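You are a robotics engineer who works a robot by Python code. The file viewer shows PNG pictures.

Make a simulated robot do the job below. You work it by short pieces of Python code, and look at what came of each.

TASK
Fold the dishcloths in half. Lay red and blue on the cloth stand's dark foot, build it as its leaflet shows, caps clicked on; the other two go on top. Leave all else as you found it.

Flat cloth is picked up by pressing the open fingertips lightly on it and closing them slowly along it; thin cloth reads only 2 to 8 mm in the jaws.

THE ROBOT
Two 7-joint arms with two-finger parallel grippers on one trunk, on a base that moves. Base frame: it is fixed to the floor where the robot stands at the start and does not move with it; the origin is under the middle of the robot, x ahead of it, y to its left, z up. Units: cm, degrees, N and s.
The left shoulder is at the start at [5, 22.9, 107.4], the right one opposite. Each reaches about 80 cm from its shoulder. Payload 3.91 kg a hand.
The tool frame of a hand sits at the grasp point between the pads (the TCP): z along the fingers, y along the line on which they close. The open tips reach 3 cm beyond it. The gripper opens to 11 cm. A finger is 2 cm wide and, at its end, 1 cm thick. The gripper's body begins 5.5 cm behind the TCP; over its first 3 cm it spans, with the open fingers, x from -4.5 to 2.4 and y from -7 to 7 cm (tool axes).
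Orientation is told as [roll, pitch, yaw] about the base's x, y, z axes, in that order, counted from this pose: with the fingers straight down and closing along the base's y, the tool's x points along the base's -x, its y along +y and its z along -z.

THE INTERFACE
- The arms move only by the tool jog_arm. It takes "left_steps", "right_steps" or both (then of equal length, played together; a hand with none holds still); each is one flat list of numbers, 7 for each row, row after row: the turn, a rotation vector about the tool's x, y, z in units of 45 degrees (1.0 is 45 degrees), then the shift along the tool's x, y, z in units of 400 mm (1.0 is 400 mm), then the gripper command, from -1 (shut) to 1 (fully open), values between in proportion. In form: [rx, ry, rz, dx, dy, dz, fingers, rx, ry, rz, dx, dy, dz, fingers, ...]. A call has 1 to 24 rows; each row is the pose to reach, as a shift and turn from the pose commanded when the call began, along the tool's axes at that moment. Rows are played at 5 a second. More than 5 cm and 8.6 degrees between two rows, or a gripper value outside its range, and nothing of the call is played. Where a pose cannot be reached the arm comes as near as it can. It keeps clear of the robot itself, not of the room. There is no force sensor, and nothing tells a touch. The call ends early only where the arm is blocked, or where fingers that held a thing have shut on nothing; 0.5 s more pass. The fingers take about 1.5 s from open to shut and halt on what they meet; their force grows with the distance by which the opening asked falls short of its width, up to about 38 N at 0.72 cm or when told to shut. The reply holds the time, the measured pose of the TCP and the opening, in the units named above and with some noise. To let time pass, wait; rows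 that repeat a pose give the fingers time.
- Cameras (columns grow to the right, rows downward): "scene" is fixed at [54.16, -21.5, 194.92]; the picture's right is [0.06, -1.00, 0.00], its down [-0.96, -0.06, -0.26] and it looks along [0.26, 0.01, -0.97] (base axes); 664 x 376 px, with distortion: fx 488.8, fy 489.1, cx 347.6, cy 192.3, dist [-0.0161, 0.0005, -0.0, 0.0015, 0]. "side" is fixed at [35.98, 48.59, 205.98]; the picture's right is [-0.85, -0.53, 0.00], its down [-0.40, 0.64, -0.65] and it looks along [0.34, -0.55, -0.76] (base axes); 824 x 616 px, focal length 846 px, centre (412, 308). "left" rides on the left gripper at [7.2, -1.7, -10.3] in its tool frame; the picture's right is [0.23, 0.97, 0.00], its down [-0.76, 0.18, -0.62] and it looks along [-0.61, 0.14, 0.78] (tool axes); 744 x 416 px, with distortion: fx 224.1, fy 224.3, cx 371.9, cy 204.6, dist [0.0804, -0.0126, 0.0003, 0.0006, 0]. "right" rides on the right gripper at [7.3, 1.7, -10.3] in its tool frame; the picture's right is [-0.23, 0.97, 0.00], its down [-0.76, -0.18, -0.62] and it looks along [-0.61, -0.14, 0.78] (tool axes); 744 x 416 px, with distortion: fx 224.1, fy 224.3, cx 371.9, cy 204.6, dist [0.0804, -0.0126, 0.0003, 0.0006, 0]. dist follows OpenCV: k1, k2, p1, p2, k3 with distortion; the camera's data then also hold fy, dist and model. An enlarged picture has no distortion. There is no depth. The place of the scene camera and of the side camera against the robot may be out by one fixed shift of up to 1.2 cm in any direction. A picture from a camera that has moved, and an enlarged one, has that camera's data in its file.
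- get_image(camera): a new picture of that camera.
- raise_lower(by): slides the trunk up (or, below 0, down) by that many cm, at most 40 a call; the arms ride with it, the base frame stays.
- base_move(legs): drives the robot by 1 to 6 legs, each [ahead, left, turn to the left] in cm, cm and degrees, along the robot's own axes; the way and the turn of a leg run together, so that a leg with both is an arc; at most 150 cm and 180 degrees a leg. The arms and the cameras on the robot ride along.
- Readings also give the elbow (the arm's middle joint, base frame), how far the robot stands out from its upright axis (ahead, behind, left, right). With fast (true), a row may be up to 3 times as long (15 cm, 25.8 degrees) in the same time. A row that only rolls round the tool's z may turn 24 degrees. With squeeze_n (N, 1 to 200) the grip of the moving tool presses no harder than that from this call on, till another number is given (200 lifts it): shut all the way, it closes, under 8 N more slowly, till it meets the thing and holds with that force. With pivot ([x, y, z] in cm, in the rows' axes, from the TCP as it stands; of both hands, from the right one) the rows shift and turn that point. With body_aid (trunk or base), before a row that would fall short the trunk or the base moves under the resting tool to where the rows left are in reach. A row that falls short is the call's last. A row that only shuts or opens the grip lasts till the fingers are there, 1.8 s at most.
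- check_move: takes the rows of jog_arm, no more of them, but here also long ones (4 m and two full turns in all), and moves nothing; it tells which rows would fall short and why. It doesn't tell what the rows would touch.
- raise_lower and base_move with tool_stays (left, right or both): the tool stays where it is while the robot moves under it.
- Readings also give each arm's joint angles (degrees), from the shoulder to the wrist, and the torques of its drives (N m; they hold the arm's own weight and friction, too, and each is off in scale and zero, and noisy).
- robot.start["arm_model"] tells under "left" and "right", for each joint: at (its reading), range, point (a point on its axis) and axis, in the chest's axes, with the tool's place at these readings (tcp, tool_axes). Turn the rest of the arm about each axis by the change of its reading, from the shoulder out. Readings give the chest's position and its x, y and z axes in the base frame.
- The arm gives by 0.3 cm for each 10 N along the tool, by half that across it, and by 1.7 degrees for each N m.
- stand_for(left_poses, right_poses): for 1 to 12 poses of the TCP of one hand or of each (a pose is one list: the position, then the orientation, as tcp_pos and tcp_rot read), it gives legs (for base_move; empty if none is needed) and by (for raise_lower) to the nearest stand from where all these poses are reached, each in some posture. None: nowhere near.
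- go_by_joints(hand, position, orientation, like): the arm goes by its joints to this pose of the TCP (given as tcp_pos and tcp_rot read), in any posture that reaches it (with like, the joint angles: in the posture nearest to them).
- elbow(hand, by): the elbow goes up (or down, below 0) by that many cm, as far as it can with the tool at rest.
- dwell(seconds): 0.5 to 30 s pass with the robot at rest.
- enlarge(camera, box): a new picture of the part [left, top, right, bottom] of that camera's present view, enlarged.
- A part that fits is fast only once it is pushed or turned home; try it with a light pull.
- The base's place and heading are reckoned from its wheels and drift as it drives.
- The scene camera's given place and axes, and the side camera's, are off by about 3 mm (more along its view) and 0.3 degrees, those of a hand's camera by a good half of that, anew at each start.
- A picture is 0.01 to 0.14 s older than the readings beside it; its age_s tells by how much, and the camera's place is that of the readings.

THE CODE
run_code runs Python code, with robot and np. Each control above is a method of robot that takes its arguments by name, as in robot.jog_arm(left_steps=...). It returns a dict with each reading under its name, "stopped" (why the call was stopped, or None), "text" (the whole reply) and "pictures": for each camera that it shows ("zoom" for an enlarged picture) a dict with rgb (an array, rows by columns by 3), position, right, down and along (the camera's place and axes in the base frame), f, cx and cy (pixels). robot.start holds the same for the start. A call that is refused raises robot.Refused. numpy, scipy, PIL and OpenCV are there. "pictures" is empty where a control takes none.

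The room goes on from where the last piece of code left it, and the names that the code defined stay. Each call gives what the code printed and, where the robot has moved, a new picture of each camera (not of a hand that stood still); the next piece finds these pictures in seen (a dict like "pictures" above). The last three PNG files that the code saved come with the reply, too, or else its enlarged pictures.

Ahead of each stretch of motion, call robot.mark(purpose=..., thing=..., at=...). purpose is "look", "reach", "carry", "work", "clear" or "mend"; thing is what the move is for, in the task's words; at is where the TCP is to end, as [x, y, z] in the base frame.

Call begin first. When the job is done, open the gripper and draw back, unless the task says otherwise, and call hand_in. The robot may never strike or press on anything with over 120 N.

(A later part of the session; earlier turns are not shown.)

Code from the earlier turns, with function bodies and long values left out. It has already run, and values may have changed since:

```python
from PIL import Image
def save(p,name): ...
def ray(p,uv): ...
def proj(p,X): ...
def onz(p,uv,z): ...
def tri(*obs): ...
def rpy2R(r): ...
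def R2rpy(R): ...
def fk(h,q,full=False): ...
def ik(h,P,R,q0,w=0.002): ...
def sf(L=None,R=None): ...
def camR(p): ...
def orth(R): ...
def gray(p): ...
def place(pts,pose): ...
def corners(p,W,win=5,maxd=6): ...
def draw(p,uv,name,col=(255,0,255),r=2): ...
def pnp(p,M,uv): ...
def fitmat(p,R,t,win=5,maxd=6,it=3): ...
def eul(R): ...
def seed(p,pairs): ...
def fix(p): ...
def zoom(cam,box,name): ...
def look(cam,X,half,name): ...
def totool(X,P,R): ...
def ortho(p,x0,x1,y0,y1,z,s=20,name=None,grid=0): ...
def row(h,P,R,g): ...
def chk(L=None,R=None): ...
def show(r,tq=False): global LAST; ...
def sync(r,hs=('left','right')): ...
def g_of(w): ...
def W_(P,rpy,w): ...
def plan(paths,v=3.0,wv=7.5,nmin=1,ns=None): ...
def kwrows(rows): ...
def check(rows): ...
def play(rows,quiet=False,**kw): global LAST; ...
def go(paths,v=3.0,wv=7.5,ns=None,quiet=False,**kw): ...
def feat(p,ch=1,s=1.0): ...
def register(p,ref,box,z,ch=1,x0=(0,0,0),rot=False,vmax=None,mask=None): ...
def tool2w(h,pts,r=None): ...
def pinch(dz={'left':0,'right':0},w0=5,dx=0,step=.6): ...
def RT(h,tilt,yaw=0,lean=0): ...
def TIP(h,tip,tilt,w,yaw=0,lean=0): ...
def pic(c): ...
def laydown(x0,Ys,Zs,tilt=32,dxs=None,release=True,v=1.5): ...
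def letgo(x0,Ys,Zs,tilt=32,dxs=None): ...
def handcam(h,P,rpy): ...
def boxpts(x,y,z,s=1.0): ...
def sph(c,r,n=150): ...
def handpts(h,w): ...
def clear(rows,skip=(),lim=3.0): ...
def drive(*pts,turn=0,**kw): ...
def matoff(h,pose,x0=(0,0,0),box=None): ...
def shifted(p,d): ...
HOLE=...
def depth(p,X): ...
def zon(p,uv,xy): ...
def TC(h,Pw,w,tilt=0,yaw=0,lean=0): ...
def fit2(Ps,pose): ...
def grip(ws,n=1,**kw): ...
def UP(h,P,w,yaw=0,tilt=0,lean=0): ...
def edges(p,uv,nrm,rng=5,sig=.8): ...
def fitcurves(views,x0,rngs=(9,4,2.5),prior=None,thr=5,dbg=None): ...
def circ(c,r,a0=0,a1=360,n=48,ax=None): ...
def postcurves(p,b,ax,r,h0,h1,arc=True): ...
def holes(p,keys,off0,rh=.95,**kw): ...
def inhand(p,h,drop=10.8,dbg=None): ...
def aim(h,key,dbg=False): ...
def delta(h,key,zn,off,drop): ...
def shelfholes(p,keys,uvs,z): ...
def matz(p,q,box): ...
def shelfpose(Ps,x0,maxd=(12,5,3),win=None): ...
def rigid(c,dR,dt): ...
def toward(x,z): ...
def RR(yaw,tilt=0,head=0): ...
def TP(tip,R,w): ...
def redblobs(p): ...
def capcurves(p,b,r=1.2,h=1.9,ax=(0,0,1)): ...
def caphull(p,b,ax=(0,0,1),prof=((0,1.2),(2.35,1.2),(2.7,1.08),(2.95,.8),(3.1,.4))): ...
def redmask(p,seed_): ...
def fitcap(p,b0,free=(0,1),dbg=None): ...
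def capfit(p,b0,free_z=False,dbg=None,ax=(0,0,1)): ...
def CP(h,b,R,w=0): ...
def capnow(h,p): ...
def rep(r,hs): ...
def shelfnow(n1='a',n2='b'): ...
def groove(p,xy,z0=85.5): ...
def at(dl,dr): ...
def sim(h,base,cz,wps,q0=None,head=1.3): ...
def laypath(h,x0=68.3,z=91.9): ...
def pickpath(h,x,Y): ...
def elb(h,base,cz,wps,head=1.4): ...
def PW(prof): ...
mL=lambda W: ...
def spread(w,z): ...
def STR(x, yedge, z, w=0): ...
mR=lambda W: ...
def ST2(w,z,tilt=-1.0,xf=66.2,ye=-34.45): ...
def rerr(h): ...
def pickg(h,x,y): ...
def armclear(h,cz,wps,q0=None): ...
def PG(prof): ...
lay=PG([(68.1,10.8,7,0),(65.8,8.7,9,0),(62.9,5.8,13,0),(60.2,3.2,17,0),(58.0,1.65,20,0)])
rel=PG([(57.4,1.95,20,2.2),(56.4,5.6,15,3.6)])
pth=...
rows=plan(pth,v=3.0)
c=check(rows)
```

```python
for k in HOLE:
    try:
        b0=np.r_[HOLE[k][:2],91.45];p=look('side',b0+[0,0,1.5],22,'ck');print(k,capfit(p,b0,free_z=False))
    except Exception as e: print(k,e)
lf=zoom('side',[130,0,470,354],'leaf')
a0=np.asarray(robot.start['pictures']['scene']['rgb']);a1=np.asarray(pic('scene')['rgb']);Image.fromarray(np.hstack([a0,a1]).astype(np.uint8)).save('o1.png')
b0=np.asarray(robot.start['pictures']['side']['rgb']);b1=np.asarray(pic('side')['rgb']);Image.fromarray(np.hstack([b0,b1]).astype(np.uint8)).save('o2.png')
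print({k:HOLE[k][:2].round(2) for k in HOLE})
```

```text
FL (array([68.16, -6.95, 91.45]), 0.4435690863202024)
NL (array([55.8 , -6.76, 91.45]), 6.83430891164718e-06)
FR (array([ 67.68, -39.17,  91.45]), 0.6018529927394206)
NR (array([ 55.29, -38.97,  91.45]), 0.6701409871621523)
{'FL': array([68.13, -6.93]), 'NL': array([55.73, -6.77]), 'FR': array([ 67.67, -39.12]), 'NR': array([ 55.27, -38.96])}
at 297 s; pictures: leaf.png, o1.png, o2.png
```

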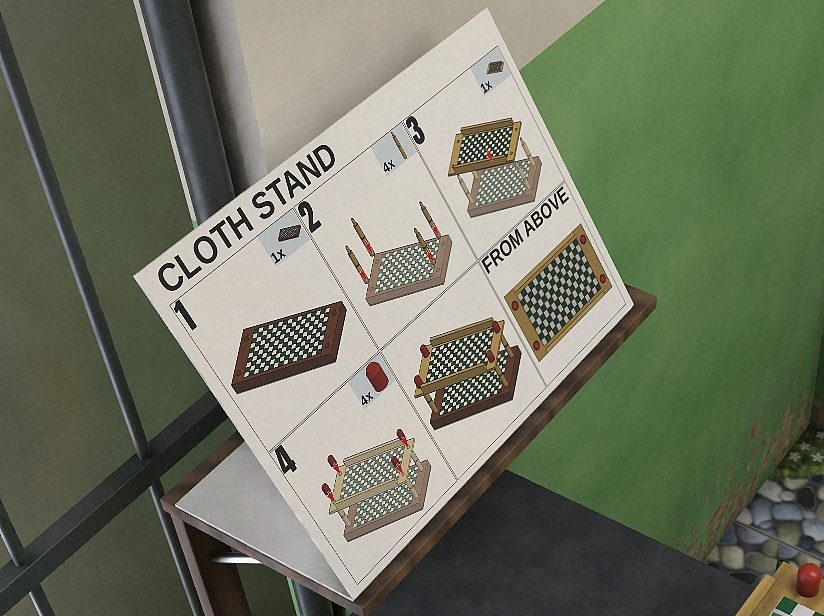

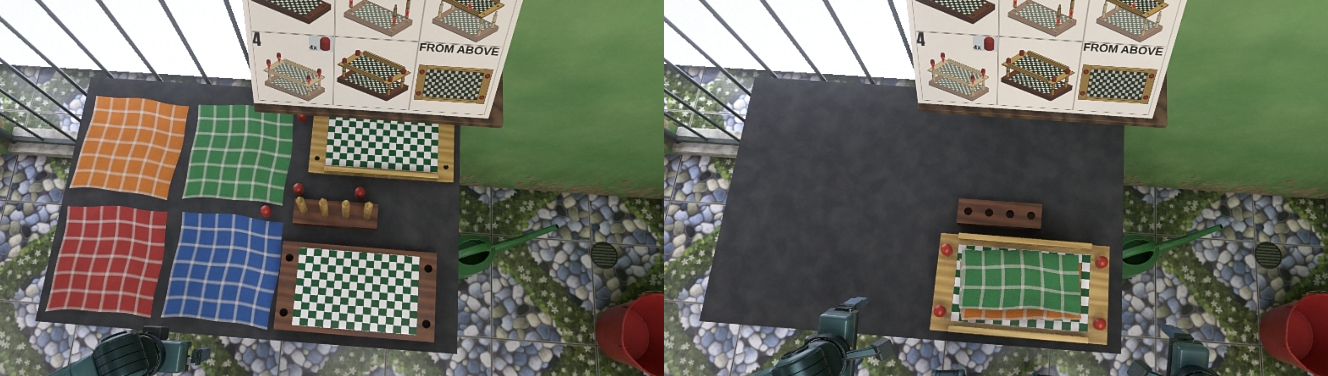

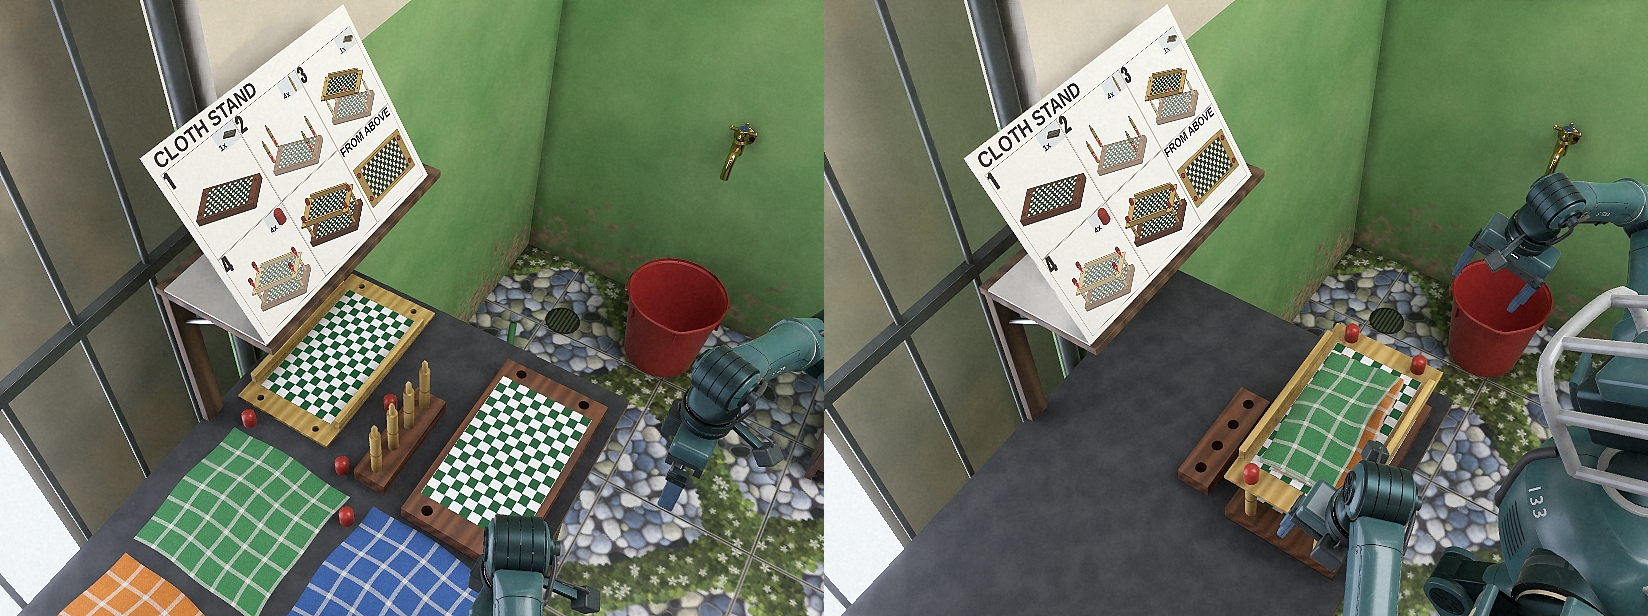

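Request:
hand_in()

```text
Handed in.
```

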